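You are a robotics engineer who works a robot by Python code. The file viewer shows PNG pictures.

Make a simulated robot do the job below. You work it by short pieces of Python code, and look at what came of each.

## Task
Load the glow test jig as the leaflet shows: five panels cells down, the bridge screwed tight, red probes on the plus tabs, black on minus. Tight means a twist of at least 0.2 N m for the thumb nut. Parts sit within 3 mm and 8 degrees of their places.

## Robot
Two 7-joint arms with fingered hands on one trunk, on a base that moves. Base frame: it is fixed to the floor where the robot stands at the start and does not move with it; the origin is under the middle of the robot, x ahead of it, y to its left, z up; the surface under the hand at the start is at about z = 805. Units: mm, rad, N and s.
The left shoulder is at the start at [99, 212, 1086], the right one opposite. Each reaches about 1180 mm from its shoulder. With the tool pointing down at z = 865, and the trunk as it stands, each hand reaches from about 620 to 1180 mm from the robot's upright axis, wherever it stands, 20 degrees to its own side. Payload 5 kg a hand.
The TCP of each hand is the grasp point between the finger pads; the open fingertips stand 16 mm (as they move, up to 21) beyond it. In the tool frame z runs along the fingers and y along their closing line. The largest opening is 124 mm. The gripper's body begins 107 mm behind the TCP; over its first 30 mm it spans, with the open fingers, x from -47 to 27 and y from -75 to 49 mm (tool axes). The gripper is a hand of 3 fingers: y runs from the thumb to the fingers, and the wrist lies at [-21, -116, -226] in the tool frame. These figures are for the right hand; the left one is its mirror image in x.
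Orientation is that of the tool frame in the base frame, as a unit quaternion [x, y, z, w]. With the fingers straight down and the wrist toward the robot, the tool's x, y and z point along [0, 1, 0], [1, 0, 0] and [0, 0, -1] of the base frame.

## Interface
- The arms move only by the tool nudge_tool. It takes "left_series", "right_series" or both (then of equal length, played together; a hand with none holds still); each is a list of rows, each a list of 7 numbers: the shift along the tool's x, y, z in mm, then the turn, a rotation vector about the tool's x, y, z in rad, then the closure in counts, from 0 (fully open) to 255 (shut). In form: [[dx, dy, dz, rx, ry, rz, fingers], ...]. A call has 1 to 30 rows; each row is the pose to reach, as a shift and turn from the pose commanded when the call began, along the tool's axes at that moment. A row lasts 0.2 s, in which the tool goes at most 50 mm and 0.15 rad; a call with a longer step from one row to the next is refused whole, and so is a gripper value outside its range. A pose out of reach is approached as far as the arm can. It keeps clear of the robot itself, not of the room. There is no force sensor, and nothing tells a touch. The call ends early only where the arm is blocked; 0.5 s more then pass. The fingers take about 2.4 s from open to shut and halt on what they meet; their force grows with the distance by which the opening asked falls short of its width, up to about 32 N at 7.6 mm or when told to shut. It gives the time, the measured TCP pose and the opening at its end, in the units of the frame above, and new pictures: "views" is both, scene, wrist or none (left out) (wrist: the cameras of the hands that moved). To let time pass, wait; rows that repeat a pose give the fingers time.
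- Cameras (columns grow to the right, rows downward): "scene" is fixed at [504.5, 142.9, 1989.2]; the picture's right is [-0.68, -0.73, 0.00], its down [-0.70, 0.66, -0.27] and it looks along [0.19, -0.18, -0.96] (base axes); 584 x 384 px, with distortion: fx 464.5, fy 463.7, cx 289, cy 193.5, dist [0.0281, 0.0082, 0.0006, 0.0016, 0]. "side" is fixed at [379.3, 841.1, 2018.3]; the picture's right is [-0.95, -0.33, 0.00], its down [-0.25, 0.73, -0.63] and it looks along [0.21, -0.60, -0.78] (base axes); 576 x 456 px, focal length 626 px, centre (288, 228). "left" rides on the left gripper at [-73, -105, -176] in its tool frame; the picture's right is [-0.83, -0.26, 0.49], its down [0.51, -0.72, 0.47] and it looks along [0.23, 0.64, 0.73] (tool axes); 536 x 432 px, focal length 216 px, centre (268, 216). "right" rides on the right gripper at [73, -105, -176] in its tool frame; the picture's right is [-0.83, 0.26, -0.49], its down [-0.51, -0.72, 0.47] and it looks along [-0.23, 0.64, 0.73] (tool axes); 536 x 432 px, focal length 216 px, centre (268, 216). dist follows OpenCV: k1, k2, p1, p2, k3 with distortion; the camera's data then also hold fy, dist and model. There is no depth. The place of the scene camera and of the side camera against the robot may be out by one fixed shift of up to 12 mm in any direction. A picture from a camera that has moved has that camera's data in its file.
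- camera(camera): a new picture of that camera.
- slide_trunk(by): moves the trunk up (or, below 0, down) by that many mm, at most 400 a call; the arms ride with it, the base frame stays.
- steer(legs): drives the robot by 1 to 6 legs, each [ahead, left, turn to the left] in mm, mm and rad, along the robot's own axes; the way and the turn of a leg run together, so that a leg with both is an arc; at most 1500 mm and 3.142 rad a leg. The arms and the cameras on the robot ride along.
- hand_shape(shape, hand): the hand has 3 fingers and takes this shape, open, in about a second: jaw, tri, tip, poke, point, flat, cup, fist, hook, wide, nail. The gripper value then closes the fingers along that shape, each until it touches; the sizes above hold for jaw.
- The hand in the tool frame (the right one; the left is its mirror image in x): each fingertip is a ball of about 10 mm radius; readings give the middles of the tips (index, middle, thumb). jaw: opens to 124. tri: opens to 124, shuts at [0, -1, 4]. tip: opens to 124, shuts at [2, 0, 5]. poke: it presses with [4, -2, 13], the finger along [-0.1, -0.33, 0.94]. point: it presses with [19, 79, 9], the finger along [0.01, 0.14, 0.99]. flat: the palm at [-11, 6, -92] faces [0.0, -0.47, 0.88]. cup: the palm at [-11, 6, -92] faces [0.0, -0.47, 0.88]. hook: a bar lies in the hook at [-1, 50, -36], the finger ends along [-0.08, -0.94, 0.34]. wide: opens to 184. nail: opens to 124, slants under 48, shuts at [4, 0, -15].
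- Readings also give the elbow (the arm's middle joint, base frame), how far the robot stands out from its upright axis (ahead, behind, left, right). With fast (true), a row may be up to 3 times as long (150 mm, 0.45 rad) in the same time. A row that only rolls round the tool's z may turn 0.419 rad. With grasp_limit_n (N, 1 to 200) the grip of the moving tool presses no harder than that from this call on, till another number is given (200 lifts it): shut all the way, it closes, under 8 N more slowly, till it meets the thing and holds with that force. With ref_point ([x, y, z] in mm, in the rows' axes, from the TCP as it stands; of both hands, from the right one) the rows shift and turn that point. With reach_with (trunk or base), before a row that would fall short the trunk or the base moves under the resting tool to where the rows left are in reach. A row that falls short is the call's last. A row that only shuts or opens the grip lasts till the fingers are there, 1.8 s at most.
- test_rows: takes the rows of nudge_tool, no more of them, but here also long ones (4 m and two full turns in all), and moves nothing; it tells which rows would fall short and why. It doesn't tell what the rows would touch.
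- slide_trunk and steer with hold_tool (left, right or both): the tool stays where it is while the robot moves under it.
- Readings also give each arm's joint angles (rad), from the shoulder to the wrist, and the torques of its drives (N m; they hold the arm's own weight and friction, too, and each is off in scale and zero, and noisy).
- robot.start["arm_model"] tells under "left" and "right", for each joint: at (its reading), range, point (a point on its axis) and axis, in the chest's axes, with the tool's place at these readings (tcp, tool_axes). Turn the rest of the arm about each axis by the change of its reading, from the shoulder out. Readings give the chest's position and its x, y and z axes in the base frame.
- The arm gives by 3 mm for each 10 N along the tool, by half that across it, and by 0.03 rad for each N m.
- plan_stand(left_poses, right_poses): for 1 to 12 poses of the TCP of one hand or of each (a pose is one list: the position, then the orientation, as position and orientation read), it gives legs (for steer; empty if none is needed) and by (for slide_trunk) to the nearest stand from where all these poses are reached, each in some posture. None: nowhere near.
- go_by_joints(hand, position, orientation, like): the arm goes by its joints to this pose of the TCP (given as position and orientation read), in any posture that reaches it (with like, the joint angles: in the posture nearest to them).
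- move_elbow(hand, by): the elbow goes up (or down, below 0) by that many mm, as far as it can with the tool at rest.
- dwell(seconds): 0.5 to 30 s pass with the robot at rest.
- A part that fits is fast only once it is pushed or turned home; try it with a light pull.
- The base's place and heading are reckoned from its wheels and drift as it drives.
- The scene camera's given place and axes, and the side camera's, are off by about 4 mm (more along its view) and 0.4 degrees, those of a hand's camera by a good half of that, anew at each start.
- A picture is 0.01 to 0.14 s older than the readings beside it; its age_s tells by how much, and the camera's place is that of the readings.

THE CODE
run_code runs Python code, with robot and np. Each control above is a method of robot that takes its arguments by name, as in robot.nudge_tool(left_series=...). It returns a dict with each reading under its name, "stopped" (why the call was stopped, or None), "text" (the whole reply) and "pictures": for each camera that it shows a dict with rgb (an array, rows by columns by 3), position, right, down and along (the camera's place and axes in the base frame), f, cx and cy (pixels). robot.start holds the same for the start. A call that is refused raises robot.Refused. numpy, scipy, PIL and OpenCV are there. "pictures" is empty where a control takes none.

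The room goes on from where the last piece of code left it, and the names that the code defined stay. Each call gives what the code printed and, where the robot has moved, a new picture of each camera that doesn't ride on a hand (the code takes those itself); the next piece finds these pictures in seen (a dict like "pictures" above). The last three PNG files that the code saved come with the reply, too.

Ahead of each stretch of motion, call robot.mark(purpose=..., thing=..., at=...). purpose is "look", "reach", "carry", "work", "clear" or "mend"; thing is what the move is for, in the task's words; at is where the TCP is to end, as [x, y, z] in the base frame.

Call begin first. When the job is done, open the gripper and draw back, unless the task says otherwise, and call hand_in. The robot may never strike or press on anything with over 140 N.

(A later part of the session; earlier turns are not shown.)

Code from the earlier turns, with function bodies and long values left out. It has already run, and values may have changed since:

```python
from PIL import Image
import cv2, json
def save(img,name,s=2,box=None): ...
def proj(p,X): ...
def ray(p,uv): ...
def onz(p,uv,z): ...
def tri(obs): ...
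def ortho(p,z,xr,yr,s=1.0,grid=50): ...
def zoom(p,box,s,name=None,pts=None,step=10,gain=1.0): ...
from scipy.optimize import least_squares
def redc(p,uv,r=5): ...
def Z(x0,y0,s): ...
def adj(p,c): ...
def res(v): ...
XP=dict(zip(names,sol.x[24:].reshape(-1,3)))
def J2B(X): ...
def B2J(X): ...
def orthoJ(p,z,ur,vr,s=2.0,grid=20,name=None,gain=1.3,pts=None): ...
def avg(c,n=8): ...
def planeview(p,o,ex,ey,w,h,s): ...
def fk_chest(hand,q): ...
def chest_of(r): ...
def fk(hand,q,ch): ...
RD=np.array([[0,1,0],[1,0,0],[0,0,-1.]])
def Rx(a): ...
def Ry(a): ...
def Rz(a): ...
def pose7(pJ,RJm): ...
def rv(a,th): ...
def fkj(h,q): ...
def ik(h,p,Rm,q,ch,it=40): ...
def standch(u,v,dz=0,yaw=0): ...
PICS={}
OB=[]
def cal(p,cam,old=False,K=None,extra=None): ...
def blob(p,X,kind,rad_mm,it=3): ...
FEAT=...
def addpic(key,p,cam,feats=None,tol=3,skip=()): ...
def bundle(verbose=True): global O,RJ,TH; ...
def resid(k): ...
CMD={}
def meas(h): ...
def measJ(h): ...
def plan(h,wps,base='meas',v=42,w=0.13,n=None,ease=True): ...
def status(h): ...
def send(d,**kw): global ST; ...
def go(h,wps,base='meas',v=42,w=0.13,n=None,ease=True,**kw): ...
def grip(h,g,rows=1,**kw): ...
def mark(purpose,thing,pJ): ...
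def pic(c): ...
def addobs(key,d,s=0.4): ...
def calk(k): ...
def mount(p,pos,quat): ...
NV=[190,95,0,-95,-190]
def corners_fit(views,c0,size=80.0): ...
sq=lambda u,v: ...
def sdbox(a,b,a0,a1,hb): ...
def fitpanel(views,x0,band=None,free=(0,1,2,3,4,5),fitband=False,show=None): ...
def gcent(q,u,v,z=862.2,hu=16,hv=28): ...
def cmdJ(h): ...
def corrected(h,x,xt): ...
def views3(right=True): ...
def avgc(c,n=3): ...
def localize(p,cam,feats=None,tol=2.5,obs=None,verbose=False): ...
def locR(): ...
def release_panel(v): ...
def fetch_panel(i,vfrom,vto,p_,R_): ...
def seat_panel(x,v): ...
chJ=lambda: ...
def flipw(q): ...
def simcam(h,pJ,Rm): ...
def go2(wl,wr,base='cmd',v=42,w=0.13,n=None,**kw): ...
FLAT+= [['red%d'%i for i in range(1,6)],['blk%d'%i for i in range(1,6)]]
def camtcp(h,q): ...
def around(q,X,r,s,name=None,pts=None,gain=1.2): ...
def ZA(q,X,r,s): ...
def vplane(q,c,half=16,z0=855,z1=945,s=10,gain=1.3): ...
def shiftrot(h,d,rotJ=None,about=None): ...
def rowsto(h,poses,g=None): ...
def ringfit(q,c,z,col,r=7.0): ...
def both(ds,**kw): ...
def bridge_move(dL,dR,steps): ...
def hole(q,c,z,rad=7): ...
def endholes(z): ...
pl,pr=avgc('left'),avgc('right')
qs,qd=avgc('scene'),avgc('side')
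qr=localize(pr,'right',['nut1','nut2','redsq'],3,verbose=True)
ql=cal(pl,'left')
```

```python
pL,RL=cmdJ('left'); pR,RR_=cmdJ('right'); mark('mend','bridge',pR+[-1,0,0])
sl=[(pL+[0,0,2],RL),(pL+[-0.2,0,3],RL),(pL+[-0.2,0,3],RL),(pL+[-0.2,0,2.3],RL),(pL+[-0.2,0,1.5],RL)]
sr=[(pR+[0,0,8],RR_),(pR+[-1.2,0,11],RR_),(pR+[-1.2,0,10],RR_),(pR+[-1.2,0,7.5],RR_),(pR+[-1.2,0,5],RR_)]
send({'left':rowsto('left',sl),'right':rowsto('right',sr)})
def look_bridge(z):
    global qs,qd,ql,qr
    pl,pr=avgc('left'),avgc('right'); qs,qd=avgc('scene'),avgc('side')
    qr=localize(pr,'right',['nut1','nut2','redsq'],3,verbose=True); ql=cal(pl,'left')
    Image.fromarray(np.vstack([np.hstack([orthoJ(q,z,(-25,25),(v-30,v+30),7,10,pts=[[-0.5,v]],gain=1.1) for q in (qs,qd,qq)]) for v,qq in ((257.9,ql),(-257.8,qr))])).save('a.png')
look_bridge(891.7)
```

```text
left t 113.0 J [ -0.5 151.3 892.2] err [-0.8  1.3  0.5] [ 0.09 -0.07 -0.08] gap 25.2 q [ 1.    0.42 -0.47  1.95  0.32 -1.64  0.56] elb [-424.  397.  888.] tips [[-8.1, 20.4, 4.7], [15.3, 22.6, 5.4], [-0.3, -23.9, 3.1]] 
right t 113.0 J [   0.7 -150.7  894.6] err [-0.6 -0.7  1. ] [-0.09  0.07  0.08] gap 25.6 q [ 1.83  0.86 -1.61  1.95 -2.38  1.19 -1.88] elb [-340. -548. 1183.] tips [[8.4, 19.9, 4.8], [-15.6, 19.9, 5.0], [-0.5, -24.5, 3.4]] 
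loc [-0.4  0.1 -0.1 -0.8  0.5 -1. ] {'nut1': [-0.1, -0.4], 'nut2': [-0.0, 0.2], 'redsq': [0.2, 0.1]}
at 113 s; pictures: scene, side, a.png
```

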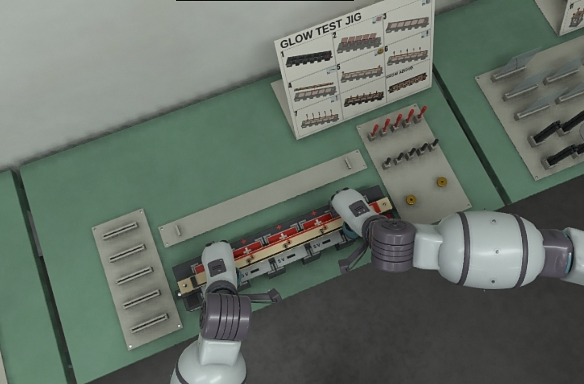

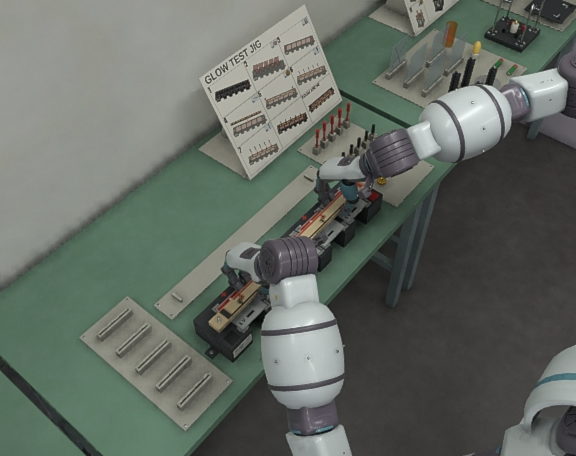

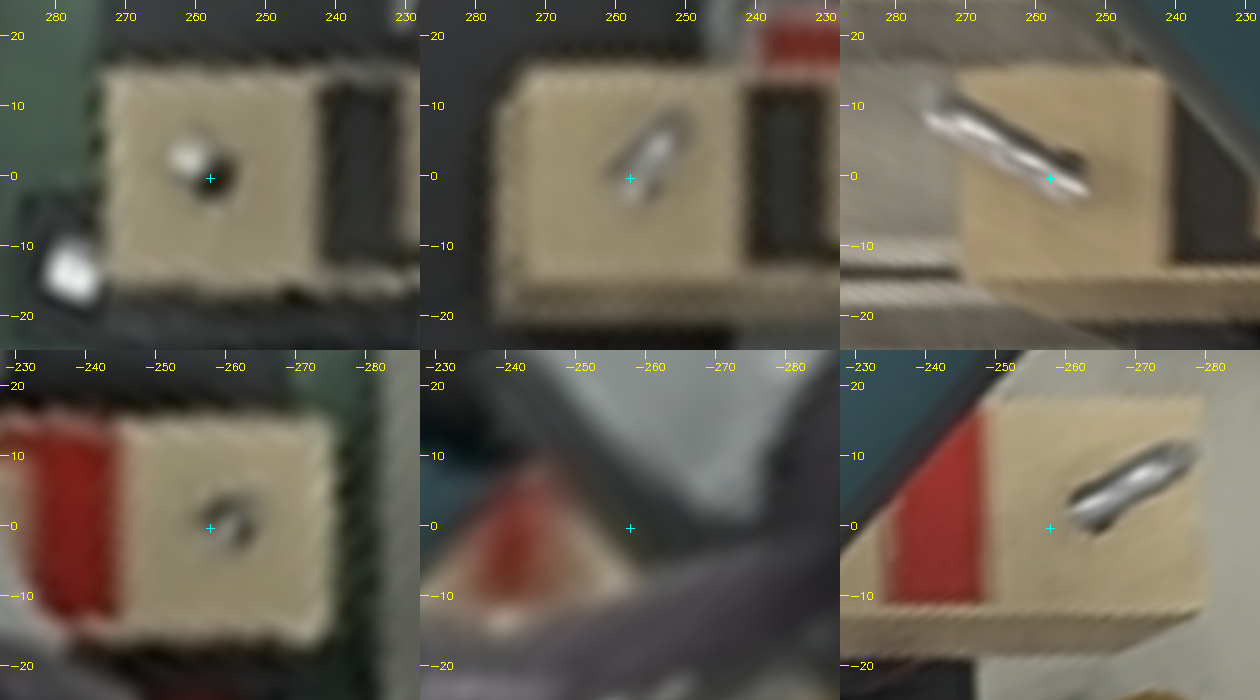

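```python
pL,RL=cmdJ('left'); pR,RR_=cmdJ('right'); mark('carry','bridge',pR+[0,0,-5])
send({'left':rowsto('left',[(pL+[0,0,-1],RL),(pL+[0,0,-1.8],RL)]),'right':rowsto('right',[(pR+[0,0,-3],RR_),(pR+[0,0,-5.3],RR_)])})
look_bridge(891.7)
```

```text
left t 113.7 J [ -0.4 151.1 890.1] err [-0.8  1.1  0.2] [ 0.19 -0.13 -0.08] gap 25.2 q [ 1.    0.42 -0.47  1.94  0.32 -1.64  0.56] elb [-424.  396.  889.] tips [[-8.1, 20.4, 4.7], [15.3, 22.6, 5.4], [-0.9, -24.4, 2.1]] 
right t 113.7 J [   1.8 -150.   889.5] err [0.5 0.  1.2] [-0.09  0.07  0.08] gap 25.6 q [ 1.82  0.86 -1.61  1.94 -2.38  1.19 -1.88] elb [-341. -547. 1180.] tips [[8.4, 19.9, 4.8], [-15.6, 19.9, 5.0], [-0.5, -24.5, 3.4]] 
loc [-1.3 -1.9  0.3 -0.2  1.5  0.9] {'nut1': [-0.1, -0.3], 'nut2': [-0.1, -0.0], 'redsq': [0.2, 0.4]}
at 114 s; pictures: scene, side, a.png
```

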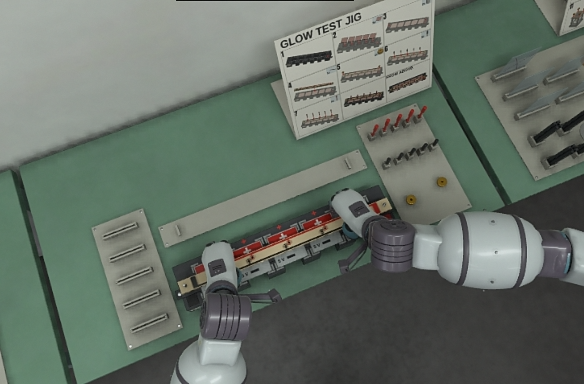

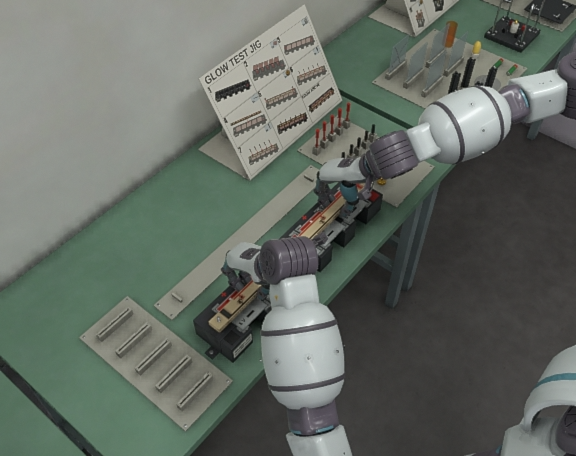

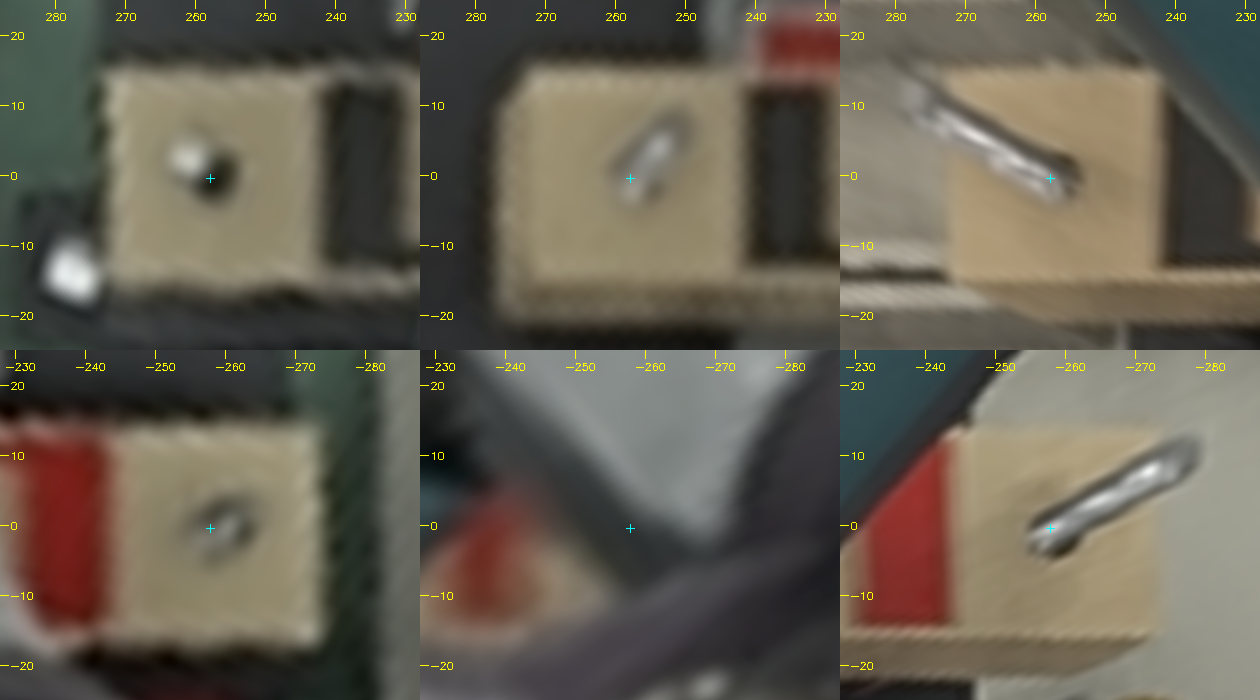

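```python
mark('clear','bridge',cmdJ('right')[0]+[0,0,50])
send({h:([[0,0,0,0,0,0,160]],CMD[h],160) for h in ('left','right')})
look_bridge(891.7)
n1=B2J(XP['nut1']); n2=B2J(XP['nut2']); print(n1,n2,B2J(XP['matR_nl']))
ims=[vplane(q,n,22,780,845,12,1.1)[0] for q,n in ((calk('right3'),n1),(qr,n2),(calk('side0'),n1))]
Image.fromarray(np.hstack(ims)).save('b.png')
for q,n in ((calk('right3'),n1),(qr,n2),(calk('side0'),n1)):
    d=n-B2J(q['position']); print('tan elev',-d[2]/np.hypot(d[0],d[1]))
```

```text
left t 115.2 J [ -0.5 150.9 890. ] err [-0.8  0.9  0.1] [ 0.19 -0.13  0.08] gap 46.7 q [ 1.    0.42 -0.47  1.94  0.32 -1.64  0.56] elb [-422.  398.  889.] tips [[-9.2, 31.5, 5.8], [14.4, 33.1, 4.1], [0.4, -34.9, 3.3]] 
right t 115.2 J [   1.7 -150.5  888.9] err [ 0.4 -0.5  0.6] [-0.09  0.07  0.08] gap 45.8 q [ 1.82  0.86 -1.61  1.94 -2.38  1.19 -1.88] elb [-341. -547. 1180.] tips [[7.7, 32.7, 5.0], [-15.7, 32.4, 5.5], [-0.1, -35.1, 3.0]] 
loc [-0.7 -1.5  0.4  0.1  0.9  1.1] {'nut1': [-0.1, -0.2], 'nut2': [-0.0, -0.0], 'redsq': [0.1, 0.3]}
[  -3.57 -354.15  818.19] [   9.74 -451.76  818.57] [ -80.9  -310.77  803.35]
tan elev 0.9104314305621656
tan elev 0.627589920615649
tan elev 1.0386737308543244
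at 115 s; pictures: scene, side, a.png, b.png
```

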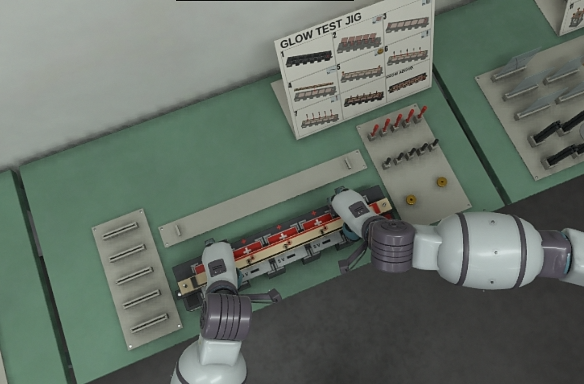

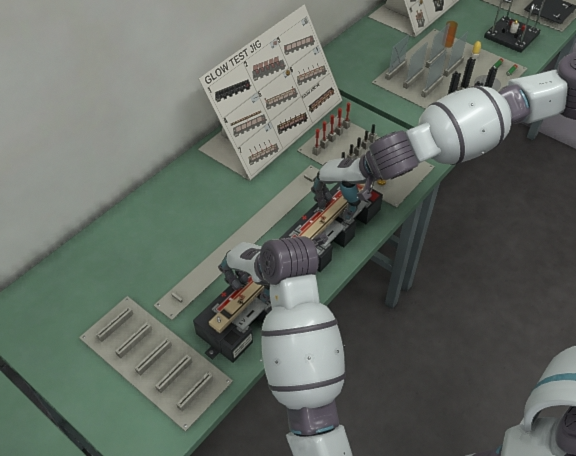

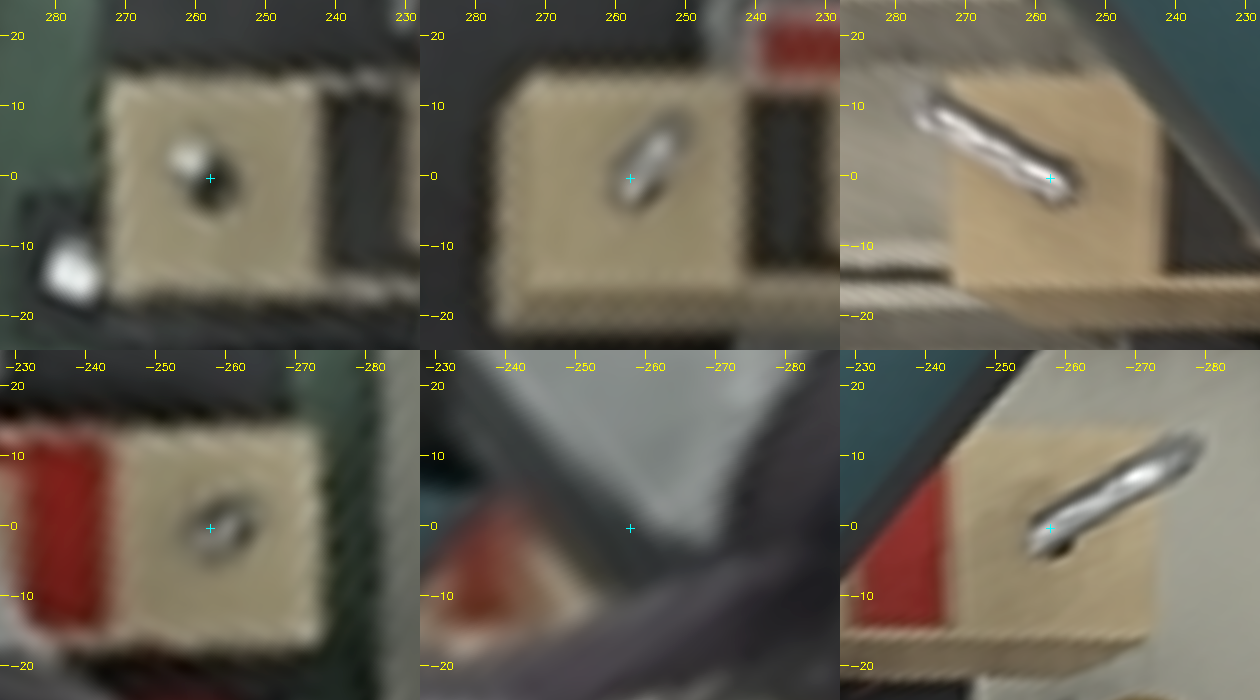

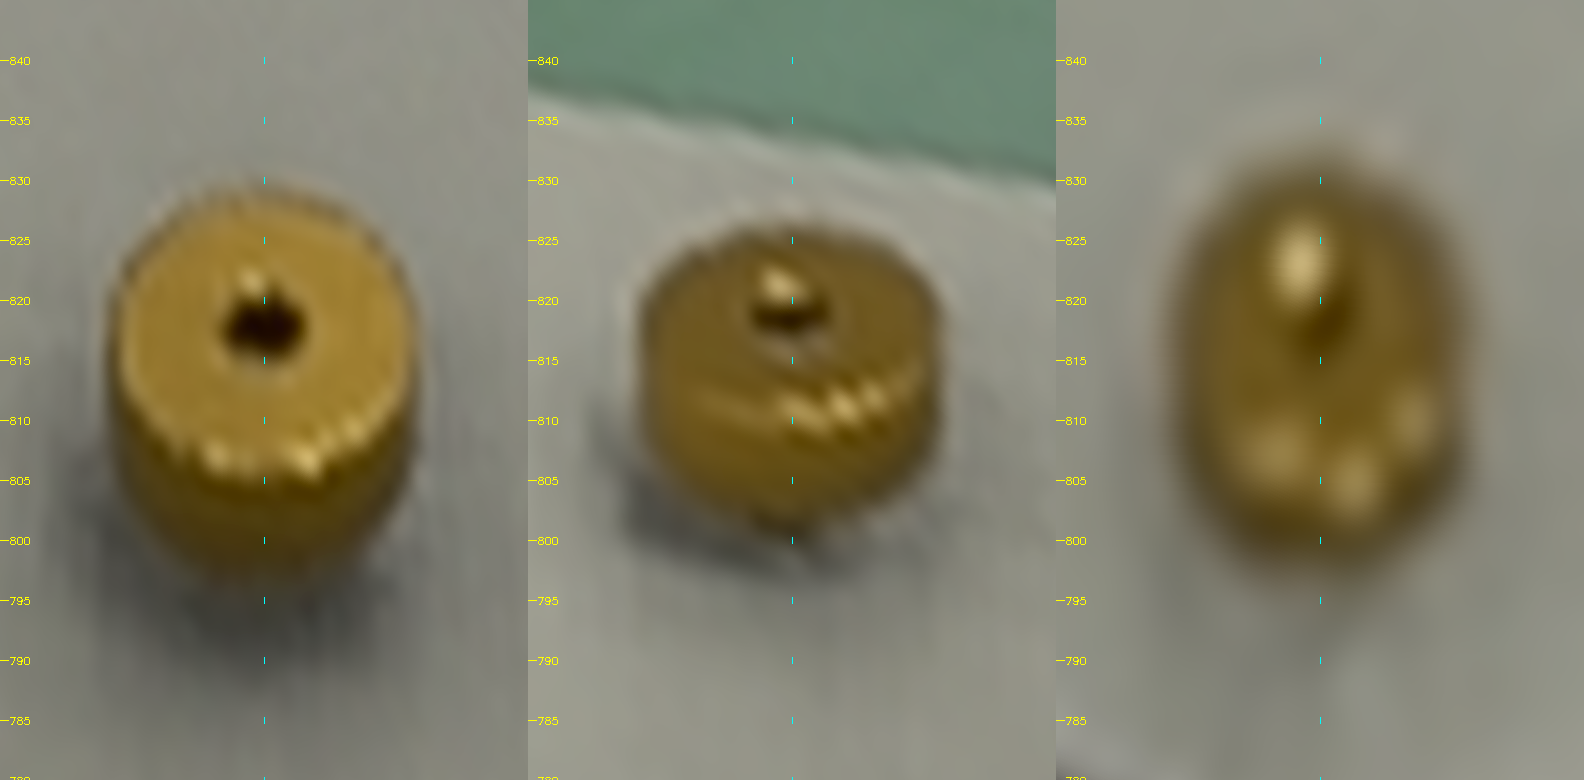

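```python
pL,RL=cmdJ('left'); pR,RR_=cmdJ('right')
tgt=np.array([n1[0]-0.3,n1[1]+3.3,819.5]); mark('reach','thumb nut',tgt)
wl=[(pL+[0,0,40],RL,160),([40,270,965],Rz(-20)@RD,160),([100,420,935],Rz(-50)@RD,160),([110,450,905],Rz(-55)@RD,160)]
wr=[(pR+[0,0,40],RR_,160),([0,-260,955],RD,165),(tgt+[0,2,90],RD,170),(tgt+[0,0,30],RD,170),(tgt,RD,170)]
go2(wl,wr,v=36)
grip('right',255,grasp_limit_n=14)
pr=avgc('right'); pl=avgc('left'); save(pr['rgb'],'r.png'); save(pl['rgb'],'l.png')
qr=localize(pr,'right',['nut2','redsq'],3,verbose=True); around(qr,XP['nut1'],40,10,'a.png',XP['nut1']);
```

```text
left t 118.1 J [107.  450.3 904.8] err [-3.   0.3 -0.2] [-0.15 -0.21  0.19] gap 46.7 q [ 1.31  0.65 -0.28  1.1   1.23 -1.53 -0.97] elb [-369.  499. 1021.] tips [[-8.7, 32.6, 5.1], [14.4, 33.1, 4.1], [0.4, -34.9, 3.3]] 
right t 118.1 J [  -4.9 -349.9  821. ] err [-1.1  1.   1.5] [ 0.09 -0.07  0.06] gap 41.7 q [ 1.74  1.15 -1.65  1.85 -2.36  0.86 -2.11] elb [-451. -633. 1181.] tips [[7.6, 30.4, 5.4], [-16.1, 30.3, 5.5], [-0.6, -31.0, 2.7]] 
right t 118.8 J [  -5.1 -350.1  821.2] err [-1.2  0.8  1.7] [ 0.09 -0.07  0.06] gap 30.1 q [ 1.74  1.15 -1.65  1.85 -2.36  0.86 -2.11] elb [-452. -632. 1182.] tips [[8.4, 24.0, 5.0], [-16.8, 21.7, 4.1], [0.8, -26.9, 3.3]] 
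loc [ 0.1  0.2 -0.1 -0.7  0.4  0.1] {'nut2': [-0.0, -0.0]}
at 119 s; pictures: scene, side, r.png, l.png, a.png
```

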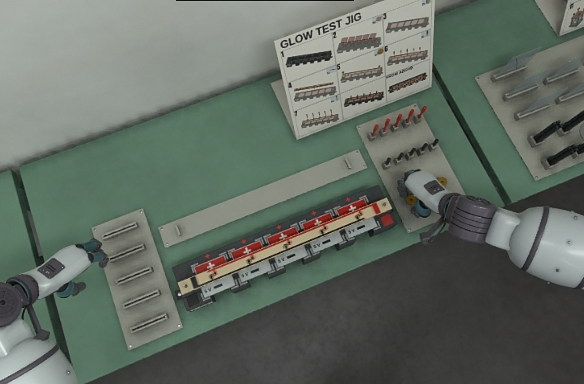

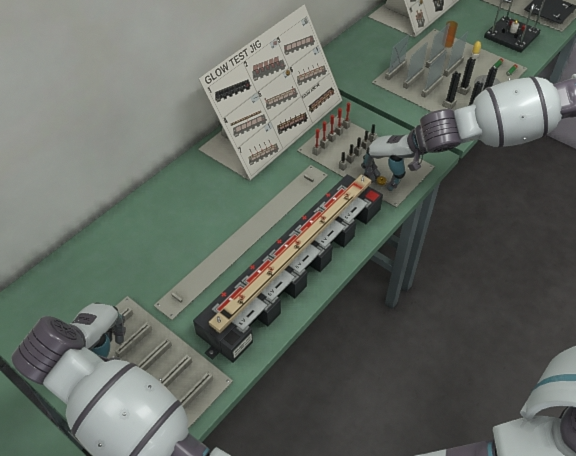

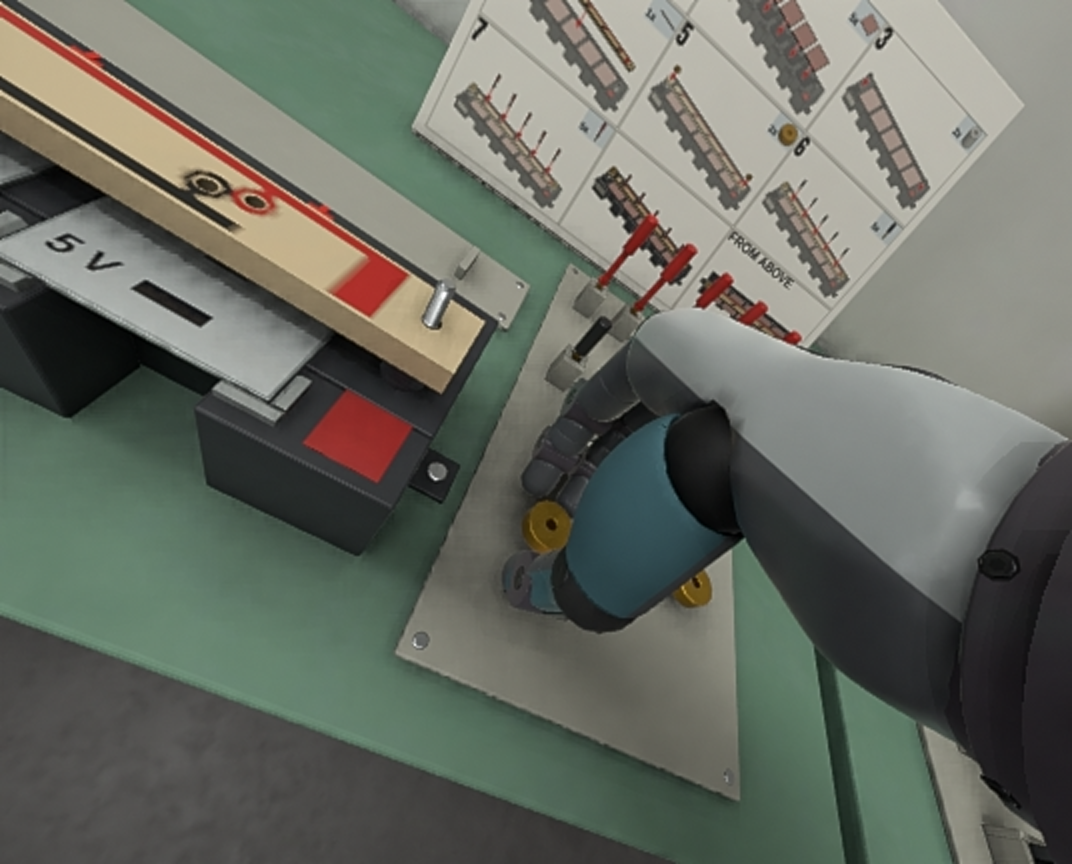

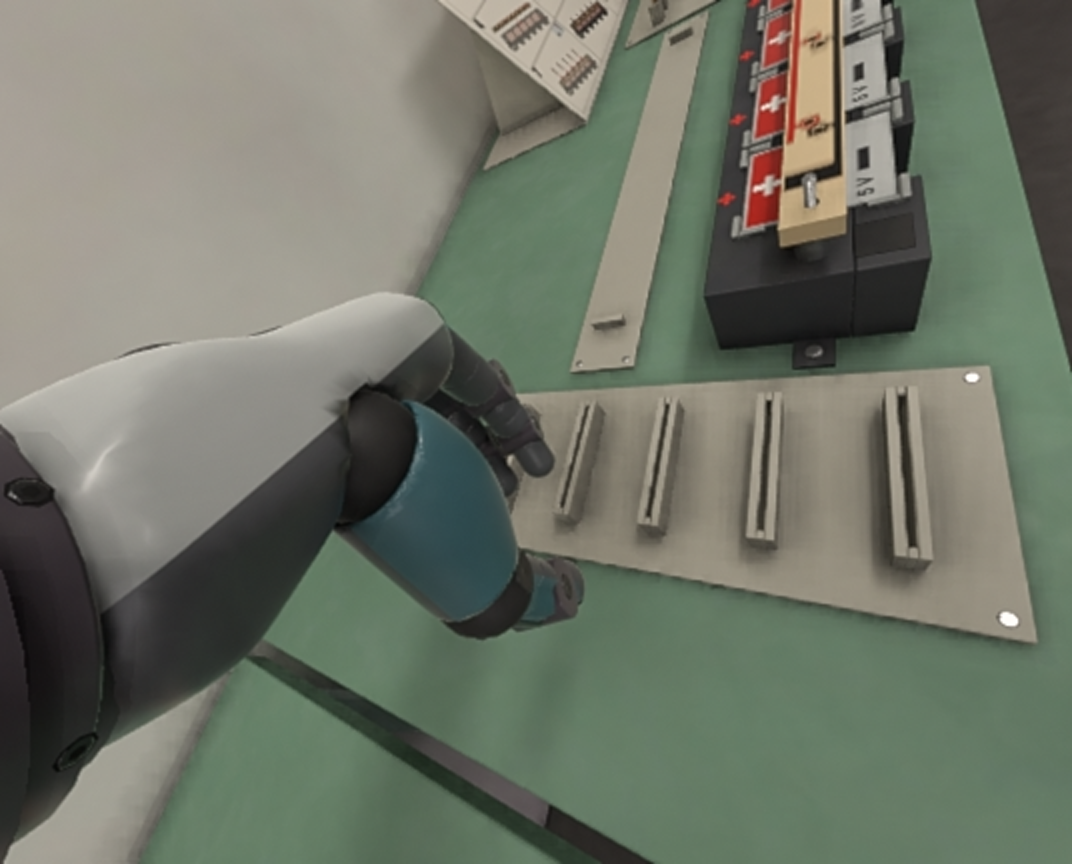

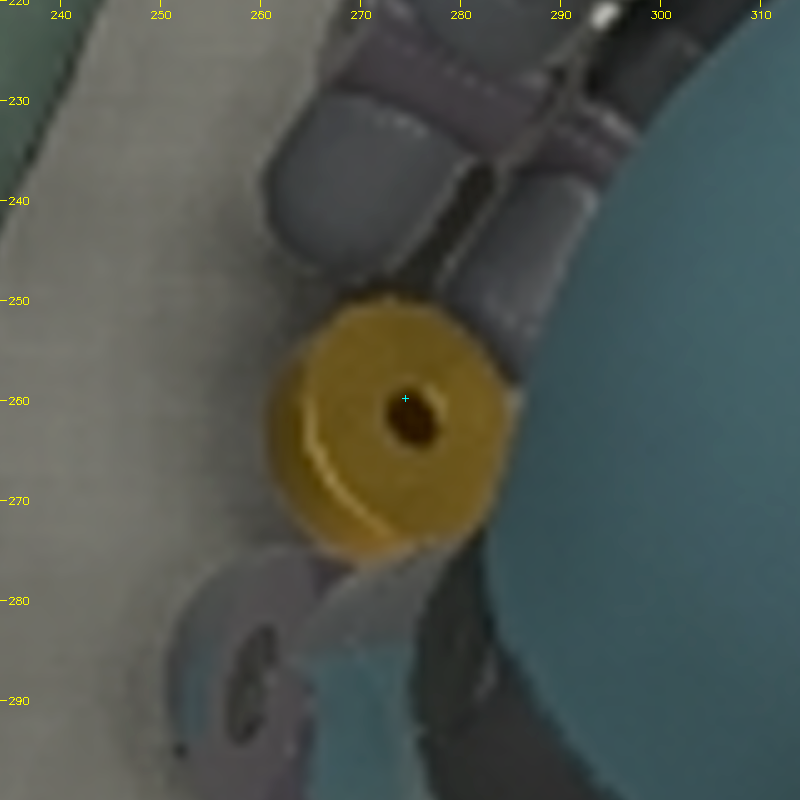

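```python
grip('right',255,rows=2,grasp_limit_n=14)
pr=avgc('right'); qr=cal(pr,'right'); around(qr,XP['nut1'],40,10,'a.png',XP['nut1']);
```

```text
right t 119.7 J [  -4.4 -350.   821.5] err [-0.5  0.8  2. ] [ 0.03 -0.16  0.06] gap 14.9 q [ 1.74  1.15 -1.65  1.85 -2.36  0.86 -2.1 ] elb [-453. -632. 1179.] tips [[8.1, 13.7, 4.6], [-15.7, 16.0, 4.3], [0.1, -23.6, 4.1]]
at 120 s; pictures: scene, side, a.png
```

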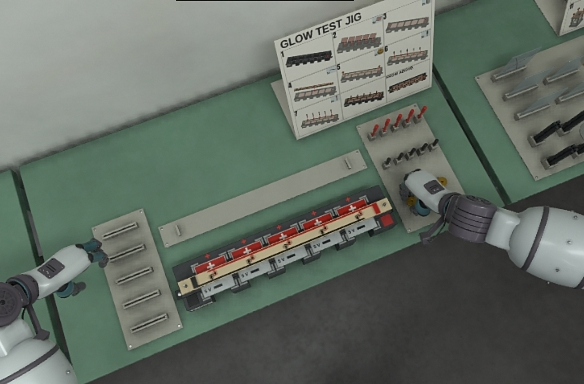

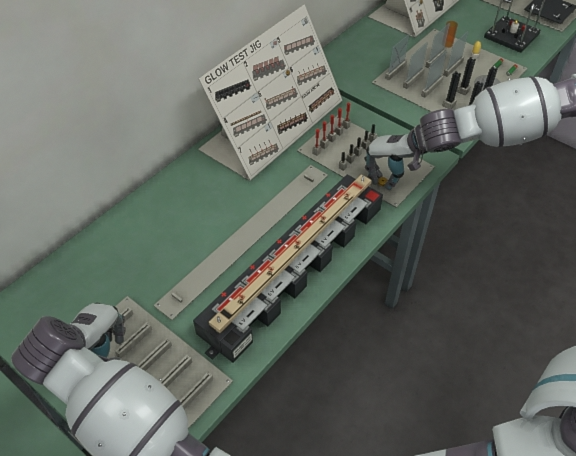

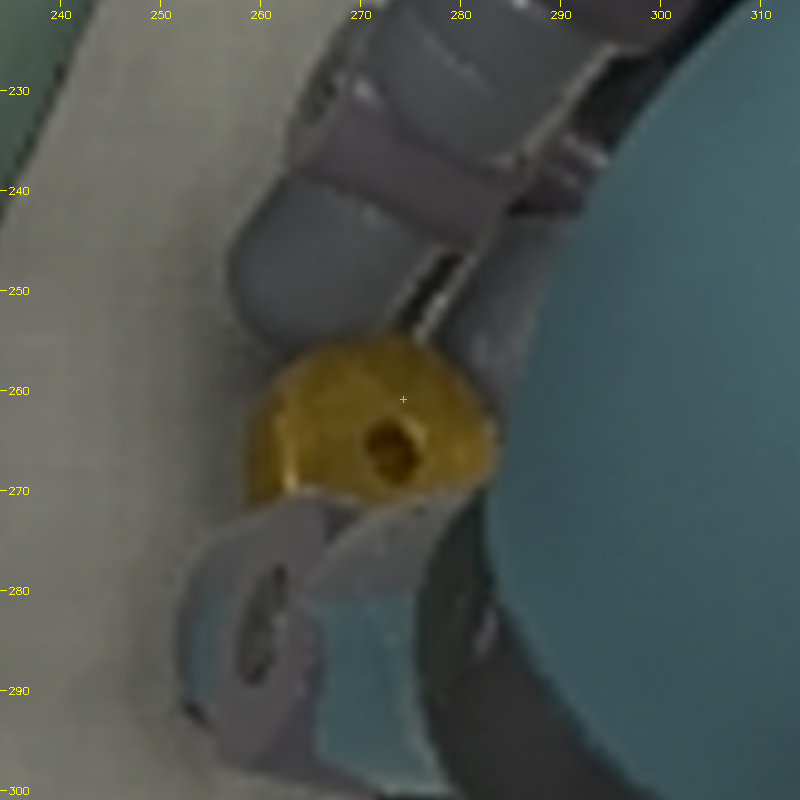

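```python
za=ZA(qr,XP['nut1'],40,10); tp,tR=camtcp('right',qr); X=B2J(onz(qr,za(392,453),818.3)); HN=tR.T@(X-tp); print('top of nut in tool',HN,X,tp)
SL=np.array([-0.6,257.8,909.]); SR=np.array([-0.5,-257.8,909.])
p_,R_=cmdJ('right'); RN=Rz(25)@RD
tgt=SL+[0,0,20]-RN@HN; print(tgt); mark('carry','thumb nut',tgt-[0,0,8])
go('right',[(p_+[0,0,40],R_,255),([-2,-325,935],RD,None),([0,-200,975],RD,None),([0,200,975],Rz(20)@RD,None),(tgt+[0,0,18],RN,None),(tgt,RN,None)],base='cmd')
pr,pl=avgc('right'),avgc('left'); qd=avgc('side')
LF=['plus1','plus2','plus3']
ql=localize(pl,'left',LF,verbose=True); qr=cal(pr,'right')
ims=[]
for q in [ql,qr,qd]:
    im,ex=vplane(q,SL,22,875,955); ims.append(im); print(ex)
Image.fromarray(np.hstack(ims)).save('a.png'); save(pr['rgb'],'r.png')
```

```text
top of nut in tool [-5.17 -3.78  3.39] [  -9.77 -354.5   818.3 ] [  -5.99 -349.34  821.7 ]
[  0.64 264.08 932.39]
right t 124.0 J [  1.9 263.9 934.8] err [ 1.3 -0.2  2.4] [ 0.06 -0.15  0.2 ] gap 15.0 q [ 1.9   0.13 -1.61  1.52 -2.26  1.18 -2.04] elb [-199. -233. 1190.] tips [[7.4, 11.8, 4.2], [-15.6, 14.8, 4.6], [0.9, -20.9, 2.9]] 
loc [ 0.3 -0.6 -0.  -1.9 -0.9 -3.7] {'plus1': [-0.2, 0.2], 'plus3': [0.2, -0.1]}
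[-1.   -0.04  0.  ]
[-0.21 -0.98  0.  ]
[-0.62 -0.78  0.  ]
at 124 s; pictures: scene, side, a.png, r.png
```

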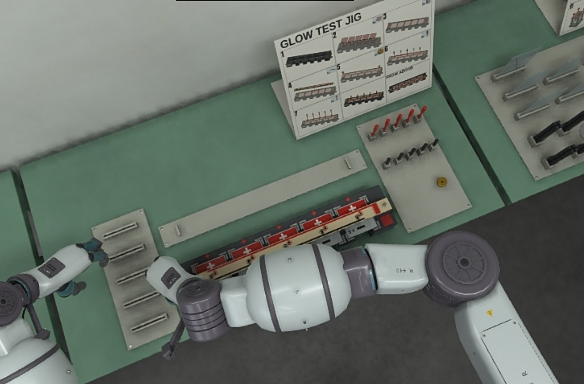

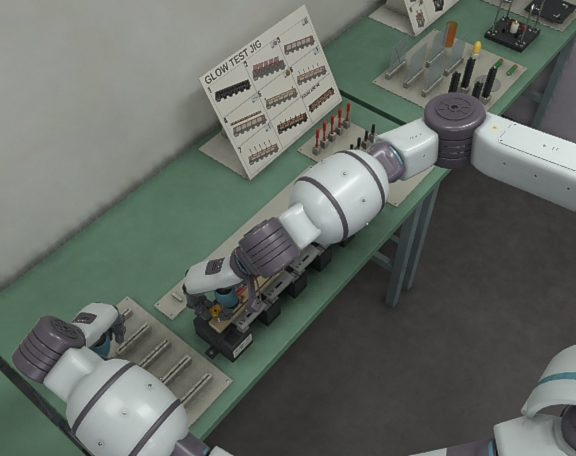

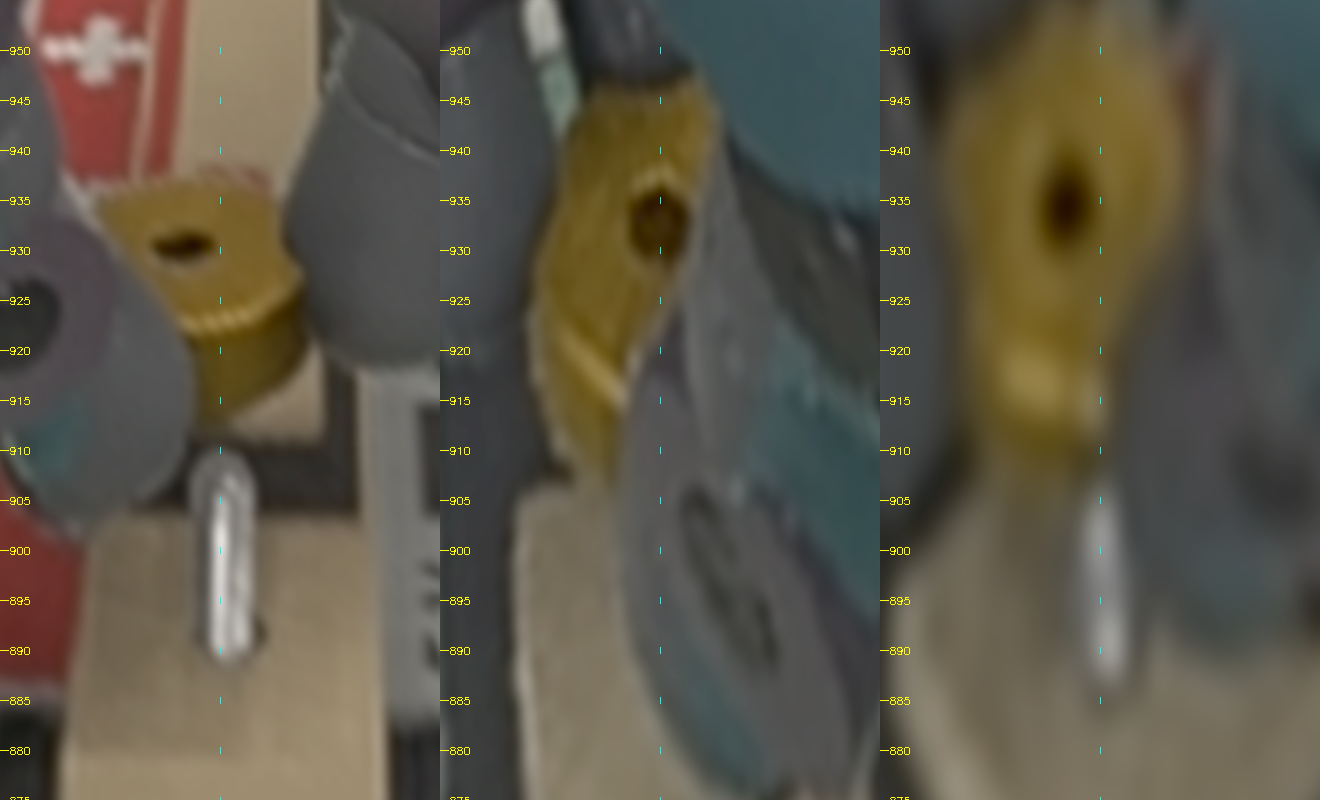

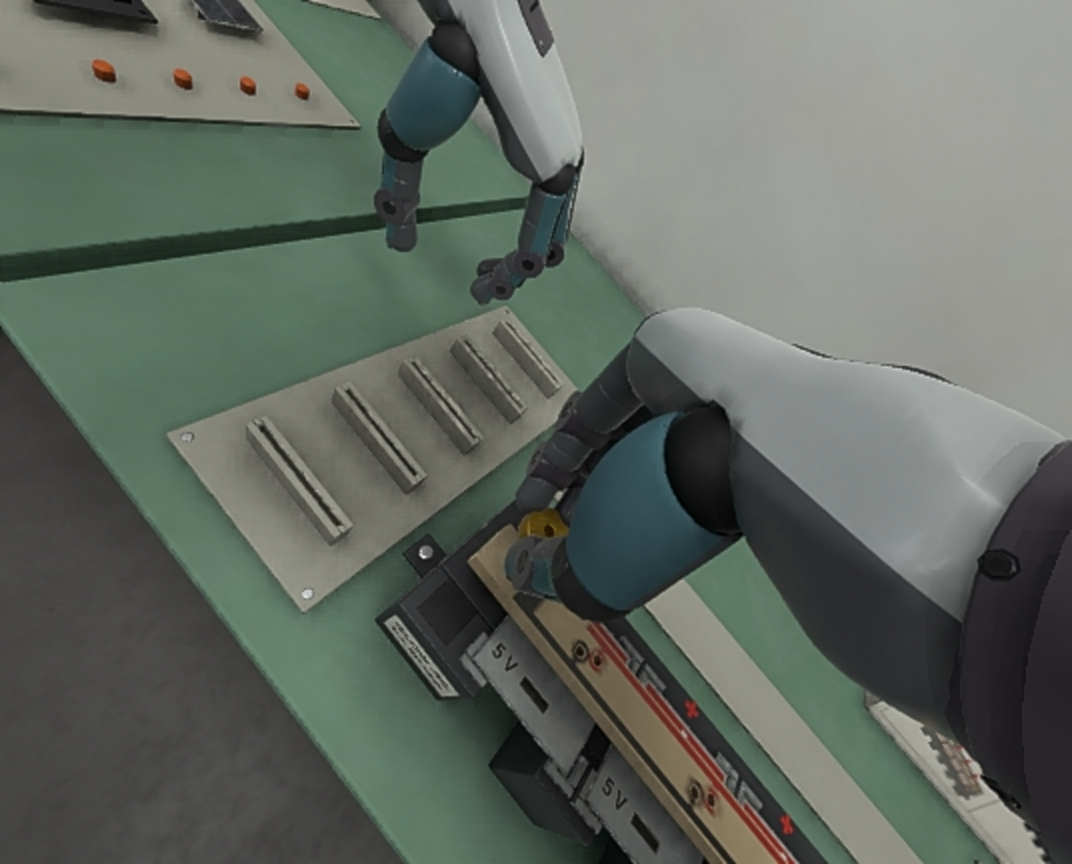

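```python
def rectblob(q,X,hu,hv,kind,it=3):
    c=B2J(X); H,W=q['rgb'].shape[:2]; V,U=np.meshgrid(np.arange(-hv,hv+.01,.25),np.arange(-hu,hu+.01,.25))
    if (X-q['position'])@q['along']<20: return None
    for k in range(it):
        uv=proj(q,J2B(np.stack([U+c[0],V+c[1],np.full_like(U,c[2])],-1))).astype(np.float32)
        if uv.min()<0.5 or uv[...,0].max()>W-1.5 or uv[...,1].max()>H-1.5: return None
        a=cv2.remap(q['rgb'].astype(np.float32),uv[...,0],uv[...,1],cv2.INTER_LINEAR)
        edge=np.ones(U.shape,bool); edge[2:-2,2:-2]=False
        g=a[...,0]-(a[...,1]+a[...,2])/2 if kind=='red' else -a.mean(-1)
        bg=np.median(g[edge]); pk=g.max()-bg
        if pk<20: return None
        w=np.clip(g-bg-0.25*pk,0,0.5*pk); c=c+[(w*U).sum()/w.sum(),(w*V).sum()/w.sum(),0]
    if np.percentile(np.abs(g[edge]-bg),97)>0.35*pk: return None
    return proj(q,J2B(c))
RB={}
for i in range(5):
    XP.setdefault('min%d'%(i+1),J2B([-26.2,NV[i],863])); RB['min%d'%(i+1)]=(6.5,13.5,'dark'); RB['plus%d'%(i+1)]=(9.5,10,'red')
RB['redsq']=(17.5,17.5,'red')
def find(q,n):
    return rectblob(q,XP[n],*RB[n]) if n in RB else blob(q,XP[n],*FEAT[n])
def addpic2(key,p,cam,feats,tol=3):
    PICS[key]=dict(p=p,cam=cam,old=False); q=cal(p,cam); out={}; OB[:]=[o for o in OB if o[0]!=key]
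    for n in feats:
        uv=find(q,n)
        if uv is not None and np.linalg.norm(uv-proj(q,XP[n]))<tol: OB.append((key,n,uv,0.15)); out[n]=np.round(uv-proj(q,XP[n]),1).tolist()
    print(key,out)
def localize(p,cam,feats=None,tol=3.5,obs=None,verbose=False):
    q=cal(p,cam); ob=list(obs or [])
    for n in (list(RB) if feats is None else feats):
        uv=find(q,n)
        if uv is not None and np.linalg.norm(uv-proj(q,XP[n]))<tol: ob.append((XP[n],uv,n))
    if not ob: print('no landmarks'); return q
    X=np.array([o[0] for o in ob]);U=np.array([o[1] for o in ob])
    f=lambda e: np.r_[((proj(cal(p,cam,extra=e),X)-U)/0.15).ravel(),e/[0.6,0.6,0.6,0.002,0.002,0.002]]
    s=least_squares(f,np.zeros(6),loss='soft_l1',f_scale=1.5,x_scale=[1,1,1,.003,.003,.003]); q=cal(p,cam,extra=s.x)
    if verbose: print('loc',np.round(np.r_[s.x[:3],1000*s.x[3:]],1),{o[2]:np.round(o[1]-proj(q,o[0]),1).tolist() for o in ob})
    return q
MINS=['min%d'%i for i in range(1,6)]
addpic2('left4b',PICS['left4']['p'],'left',MINS+['plus1','plus2','plus3'])
addpic2('scene2b',PICS['scene2']['p'],'scene',MINS+['plus%d'%i for i in range(1,6)])
addpic2('side2b',PICS['side2']['p'],'side',MINS+['plus%d'%i for i in range(1,6)])
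addpic2('right5',pr,'right',list(RB)); addpic2('left6',pl,'left',list(RB))
FLAT.append(MINS)
bundle()
for n in MINS+['studLb','studRb']: print(n,B2J(XP[n]))
resid('right5');resid('left6')
```

```text
left4b {'min1': [0.6, 1.3], 'min2': [0.3, 1.5], 'plus1': [0.3, 0.1], 'plus2': [0.3, 0.2], 'plus3': [0.3, 0.3]}
scene2b {'min1': [-0.2, 0.3], 'min2': [-0.1, 0.1], 'min3': [-0.1, 0.4], 'min4': [-0.0, 0.4], 'min5': [-0.3, 0.3], 'plus1': [-0.1, 0.0], 'plus2': [0.1, -0.1], 'plus3': [-0.0, -0.0], 'plus4': [-0.0, -0.1], 'plus5': [-0.1, -0.1]}
side2b {'min1': [-0.0, 0.4], 'min2': [-0.1, 0.3], 'min3': [0.1, 0.4], 'min4': [0.1, 0.4], 'min5': [-0.0, 0.4], 'plus1': [0.1, -0.1], 'plus2': [0.1, -0.1], 'plus3': [0.2, -0.1], 'plus4': [-0.0, -0.0], 'plus5': [0.1, -0.1]}
right5 {'plus2': [-0.0, 2.7]}
left6 {'min1': [0.7, 1.6], 'plus1': [0.3, 0.4], 'plus3': [1.1, -0.1]}
scene [-1.2 -4.1 14.3] [-0.58  0.06 -0.01]
side [-1.2 -7.9  5.3] [ 0.22  0.11 -0.19]
left [-1.3  2.6  1.3] [-0.22  0.02  0.16]
right [-1.5  0.4 -2.4] [-0.01 -0.03 -0.02]
odo [2.76 4.09] 0.36464005613685907 cost 92.5 619
E {'right4': [-0.1, 0.1, -0.7, -1.4, -0.9, 0.9], 'left4b': [-0.1, 0.0, 0.1, 0.9, -0.4, -0.4], 'right5': [0.1, -0.5, 0.3, 3.0, -0.0, -1.1], 'left6': [0.0, -0.3, -0.1, -0.4, -0.6, -1.9]}
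O [641.58  16.14   0.  ] TH -20.197 ztop 859.66 pitch 94.95
min1 [-26.44 190.58 861.74]
min2 [-26.13  95.4  861.69]
min3 [-26.69   0.29 861.76]
min4 [-26.88 -94.68 861.74]
min5 [ -26.4  -189.41  861.74]
studLb [ -0.47 257.89 860.04]
studRb [  -0.6  -257.73  860.25]
right5 {'plus2': [-0.0, 0.2]}
left6 {'min1': [-0.1, 0.1], 'plus1': [-0.2, 0.2], 'plus3': [0.4, -0.2]}
at 124 s; pictures: none, as the robot has not moved
```

```python
def findscrew(q,X,r=7.0):
    c=B2J(X); H,W=q['rgb'].shape[:2]; g=np.arange(-r,r+.01,.25); V,U=np.meshgrid(g,g); d=np.hypot(U,V)
    if (X-q['position'])@q['along']<20: return None
    for k in range(4):
        uv=proj(q,J2B(np.stack([U+c[0],V+c[1],np.full_like(U,c[2])],-1))).astype(np.float32)
        if uv.min()<0.5 or uv[...,0].max()>W-1.5 or uv[...,1].max()>H-1.5: return None
        a=cv2.remap(q['rgb'].astype(np.float32),uv[...,0],uv[...,1],cv2.INTER_LINEAR).mean(-1)
        bg=np.median(a[(d>r-1)&(d<r)]); e=(a-bg)*(d<r); pk=np.percentile(e[d<3],50)
        if pk<18: return None
        w=np.clip(e-0.3*pk,0,0.4*pk); c=c+[(w*U).sum()/w.sum(),(w*V).sum()/w.sum(),0]
    return proj(q,J2B(c))
SC={}
def newscrew(n,obs,r):
    X,e=tri([(calk(k),uv) for k,uv in obs]); XP[n]=X; SC[n]=r; print(n,B2J(X),e)
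newscrew('footL',[('left2',(354.2,238.5)),('left4',(407.5,176)),('left3',(346.7,220.2))],9)
newscrew('scrLa',[('left2',(365.5,294.5)),('left4',(486.8,189.3)),('left3',(357.8,282.6))],6)
newscrew('scrLb',[('left2',(282.2,332.5)),('left4',(505.8,311.3)),('left3',(262.8,327))],6)
newscrew('footR',[('right3',(340.2,413.5)),('right0',(146.8,346.8))],9)
def find(q,n):
    if n in SC: return findscrew(q,XP[n],SC[n])
    return rectblob(q,XP[n],*RB[n]) if n in RB else blob(q,XP[n],*FEAT[n])
for k in ['left1','left2','left3','left4','left6','right0','right1','right3','right5']:
    q=calk(k); out={}
    for n in SC:
        uv=find(q,n)
        if uv is not None and np.linalg.norm(uv-proj(q,XP[n]))<2.0: addobs(k,{n:uv},0.25); out[n]=np.round(uv-proj(q,XP[n]),1).tolist()
    print(k,out)
bundle(False); resid('right5'); resid('left6')
ql,qr,qd=calk('left6'),calk('right5'),cal(dict(pic('side'),rgb=qd['rgb']),'side')
ob=[(q,blob(q,J2B([3,258,931]),'dark',6)) for q in (ql,qr,qd)]; X,e=tri(ob); print(B2J(X),e); XN=B2J(X)
def circ(im,c,r,ur,vr,s): cv2.circle(im,(int(round((vr[1]-c[1])*s)),int(round((ur[1]-c[0])*s))),int(r*s),(0,255,255),1); return im
ur=(XN[0]-20,XN[0]+20); vr=(XN[1]-20,XN[1]+20)
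Image.fromarray(np.hstack([circ(orthoJ(q,XN[2],ur,vr,12,5),XN,13,ur,vr,12) for q in (ql,qr,qd)])).save('a.png')
```

```text
footL [ -1.14 291.85 806.28] [array([0.1, 0.2]), array([-0.2, -0.1]), array([-0.1,  0. ])]
scrLa [-73.14 317.81 804.87] [array([-0.1,  0. ]), array([0., 0.]), array([ 0.2, -0.1])]
scrLb [-73.03 441.66 804.42] [array([-0.3,  0.1]), array([-0.2, -0.2]), array([0.2, 0.1])]
footR [  -1.08 -291.65  805.75] [array([-0. ,  0.1]), array([0., 0.])]
left1 {}
left2 {'footL': [-0.1, 0.2], 'scrLb': [0.4, 0.3]}
left3 {'footL': [-0.1, 0.2]}
left4 {'footL': [0.9, 1.2], 'scrLa': [0.1, 0.1], 'scrLb': [0.5, 0.4]}
left6 {'footL': [0.8, 1.6], 'scrLa': [0.5, 0.5], 'scrLb': [1.5, 1.3]}
right0 {'footR': [-0.5, 0.5]}
right1 {'footR': [-0.1, -0.1]}
right3 {'footR': [-0.0, -0.1]}
right5 {'footL': [-0.7, 0.2], 'scrLa': [-1.0, 0.5]}
O [641.62  16.22   0.  ] TH -20.194 ztop 859.54 pitch 94.98
right5 {'plus2': [0.0, 0.1], 'footL': [0.3, 0.1], 'scrLa': [-0.4, 0.0]}
left6 {'min1': [-0.1, 0.0], 'plus1': [-0.2, 0.1], 'plus3': [0.4, -0.2], 'footL': [0.3, 0.4], 'scrLa': [-0.1, -0.0], 'scrLb': [0.1, 0.1]}
[  3.   259.12 930.93] [array([-0. ,  0.1]), array([-0. , -0.2]), array([ 0.1, -0.1])]
at 124 s; pictures: a.png
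```

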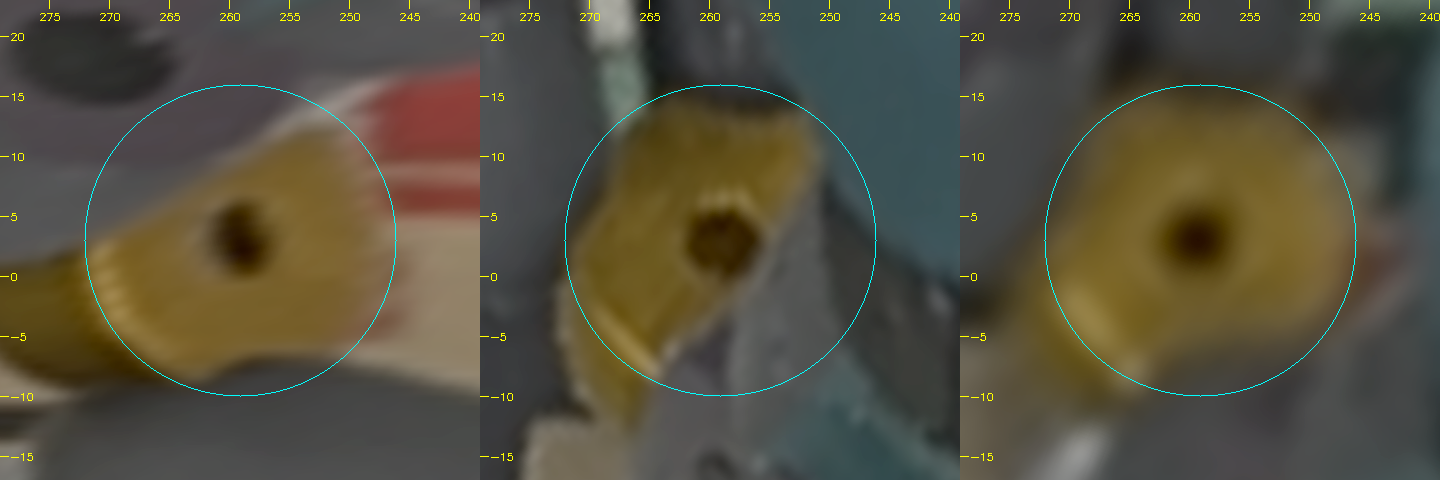

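```python
LFE=['plus1','plus3','min1','min2','scrLa','scrLb']; RFE=['plus1','plus2','plus3','min1','min2','min3','footL','scrLa']
def nutlook(c,cams_=('left','right','side'),show=True,SS=None):
    global ql,qr,qd
    SS=SL if SS is None else SS; qq=[]
    for cm in cams_:
        if cm=='left': ql=localize(avgc('left'),'left',LFE); qq.append(ql)
        elif cm=='right': qr=localize(avgc('right'),'right',RFE); qq.append(qr)
        else: qd=avgc(cm); qq.append(qd)
    ob=[(q,blob(q,J2B(c),'dark',5.5)) for q in qq]; ob=[o for o in ob if o[1] is not None]
    X=None
    if len(ob)>1: X,e=tri(ob); X=B2J(X); print('nut bore',X,e)
    if show: Image.fromarray(np.hstack([vplane(q,SS,22,875,950)[0] for q in qq])).save('a.png')
    return X
p_,R_=shiftrot('right',[-3.4,-1.3,-5]); go('right',[(p_,R_,None)],base='cmd',n=2)
X=nutlook([-0.5,257.8,926])
```

```text
right t 124.7 J [ -2.5 263.  929. ] err [-0.2 -0.2  1.6] [ 0.02 -0.26  0.2 ] gap 15.5 q [ 1.89  0.13 -1.61  1.54 -2.28  1.17 -2.02] elb [-202. -240. 1186.] tips [[7.4, 11.8, 4.2], [-16.0, 14.8, 3.8], [0.9, -20.9, 2.9]] 
nut bore [ -0.68 258.28 925.8 ] [array([0.1, 0.1]), array([ 0.4, -0.1]), array([0. , 0.1])]
at 125 s; pictures: scene, side, a.png
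```

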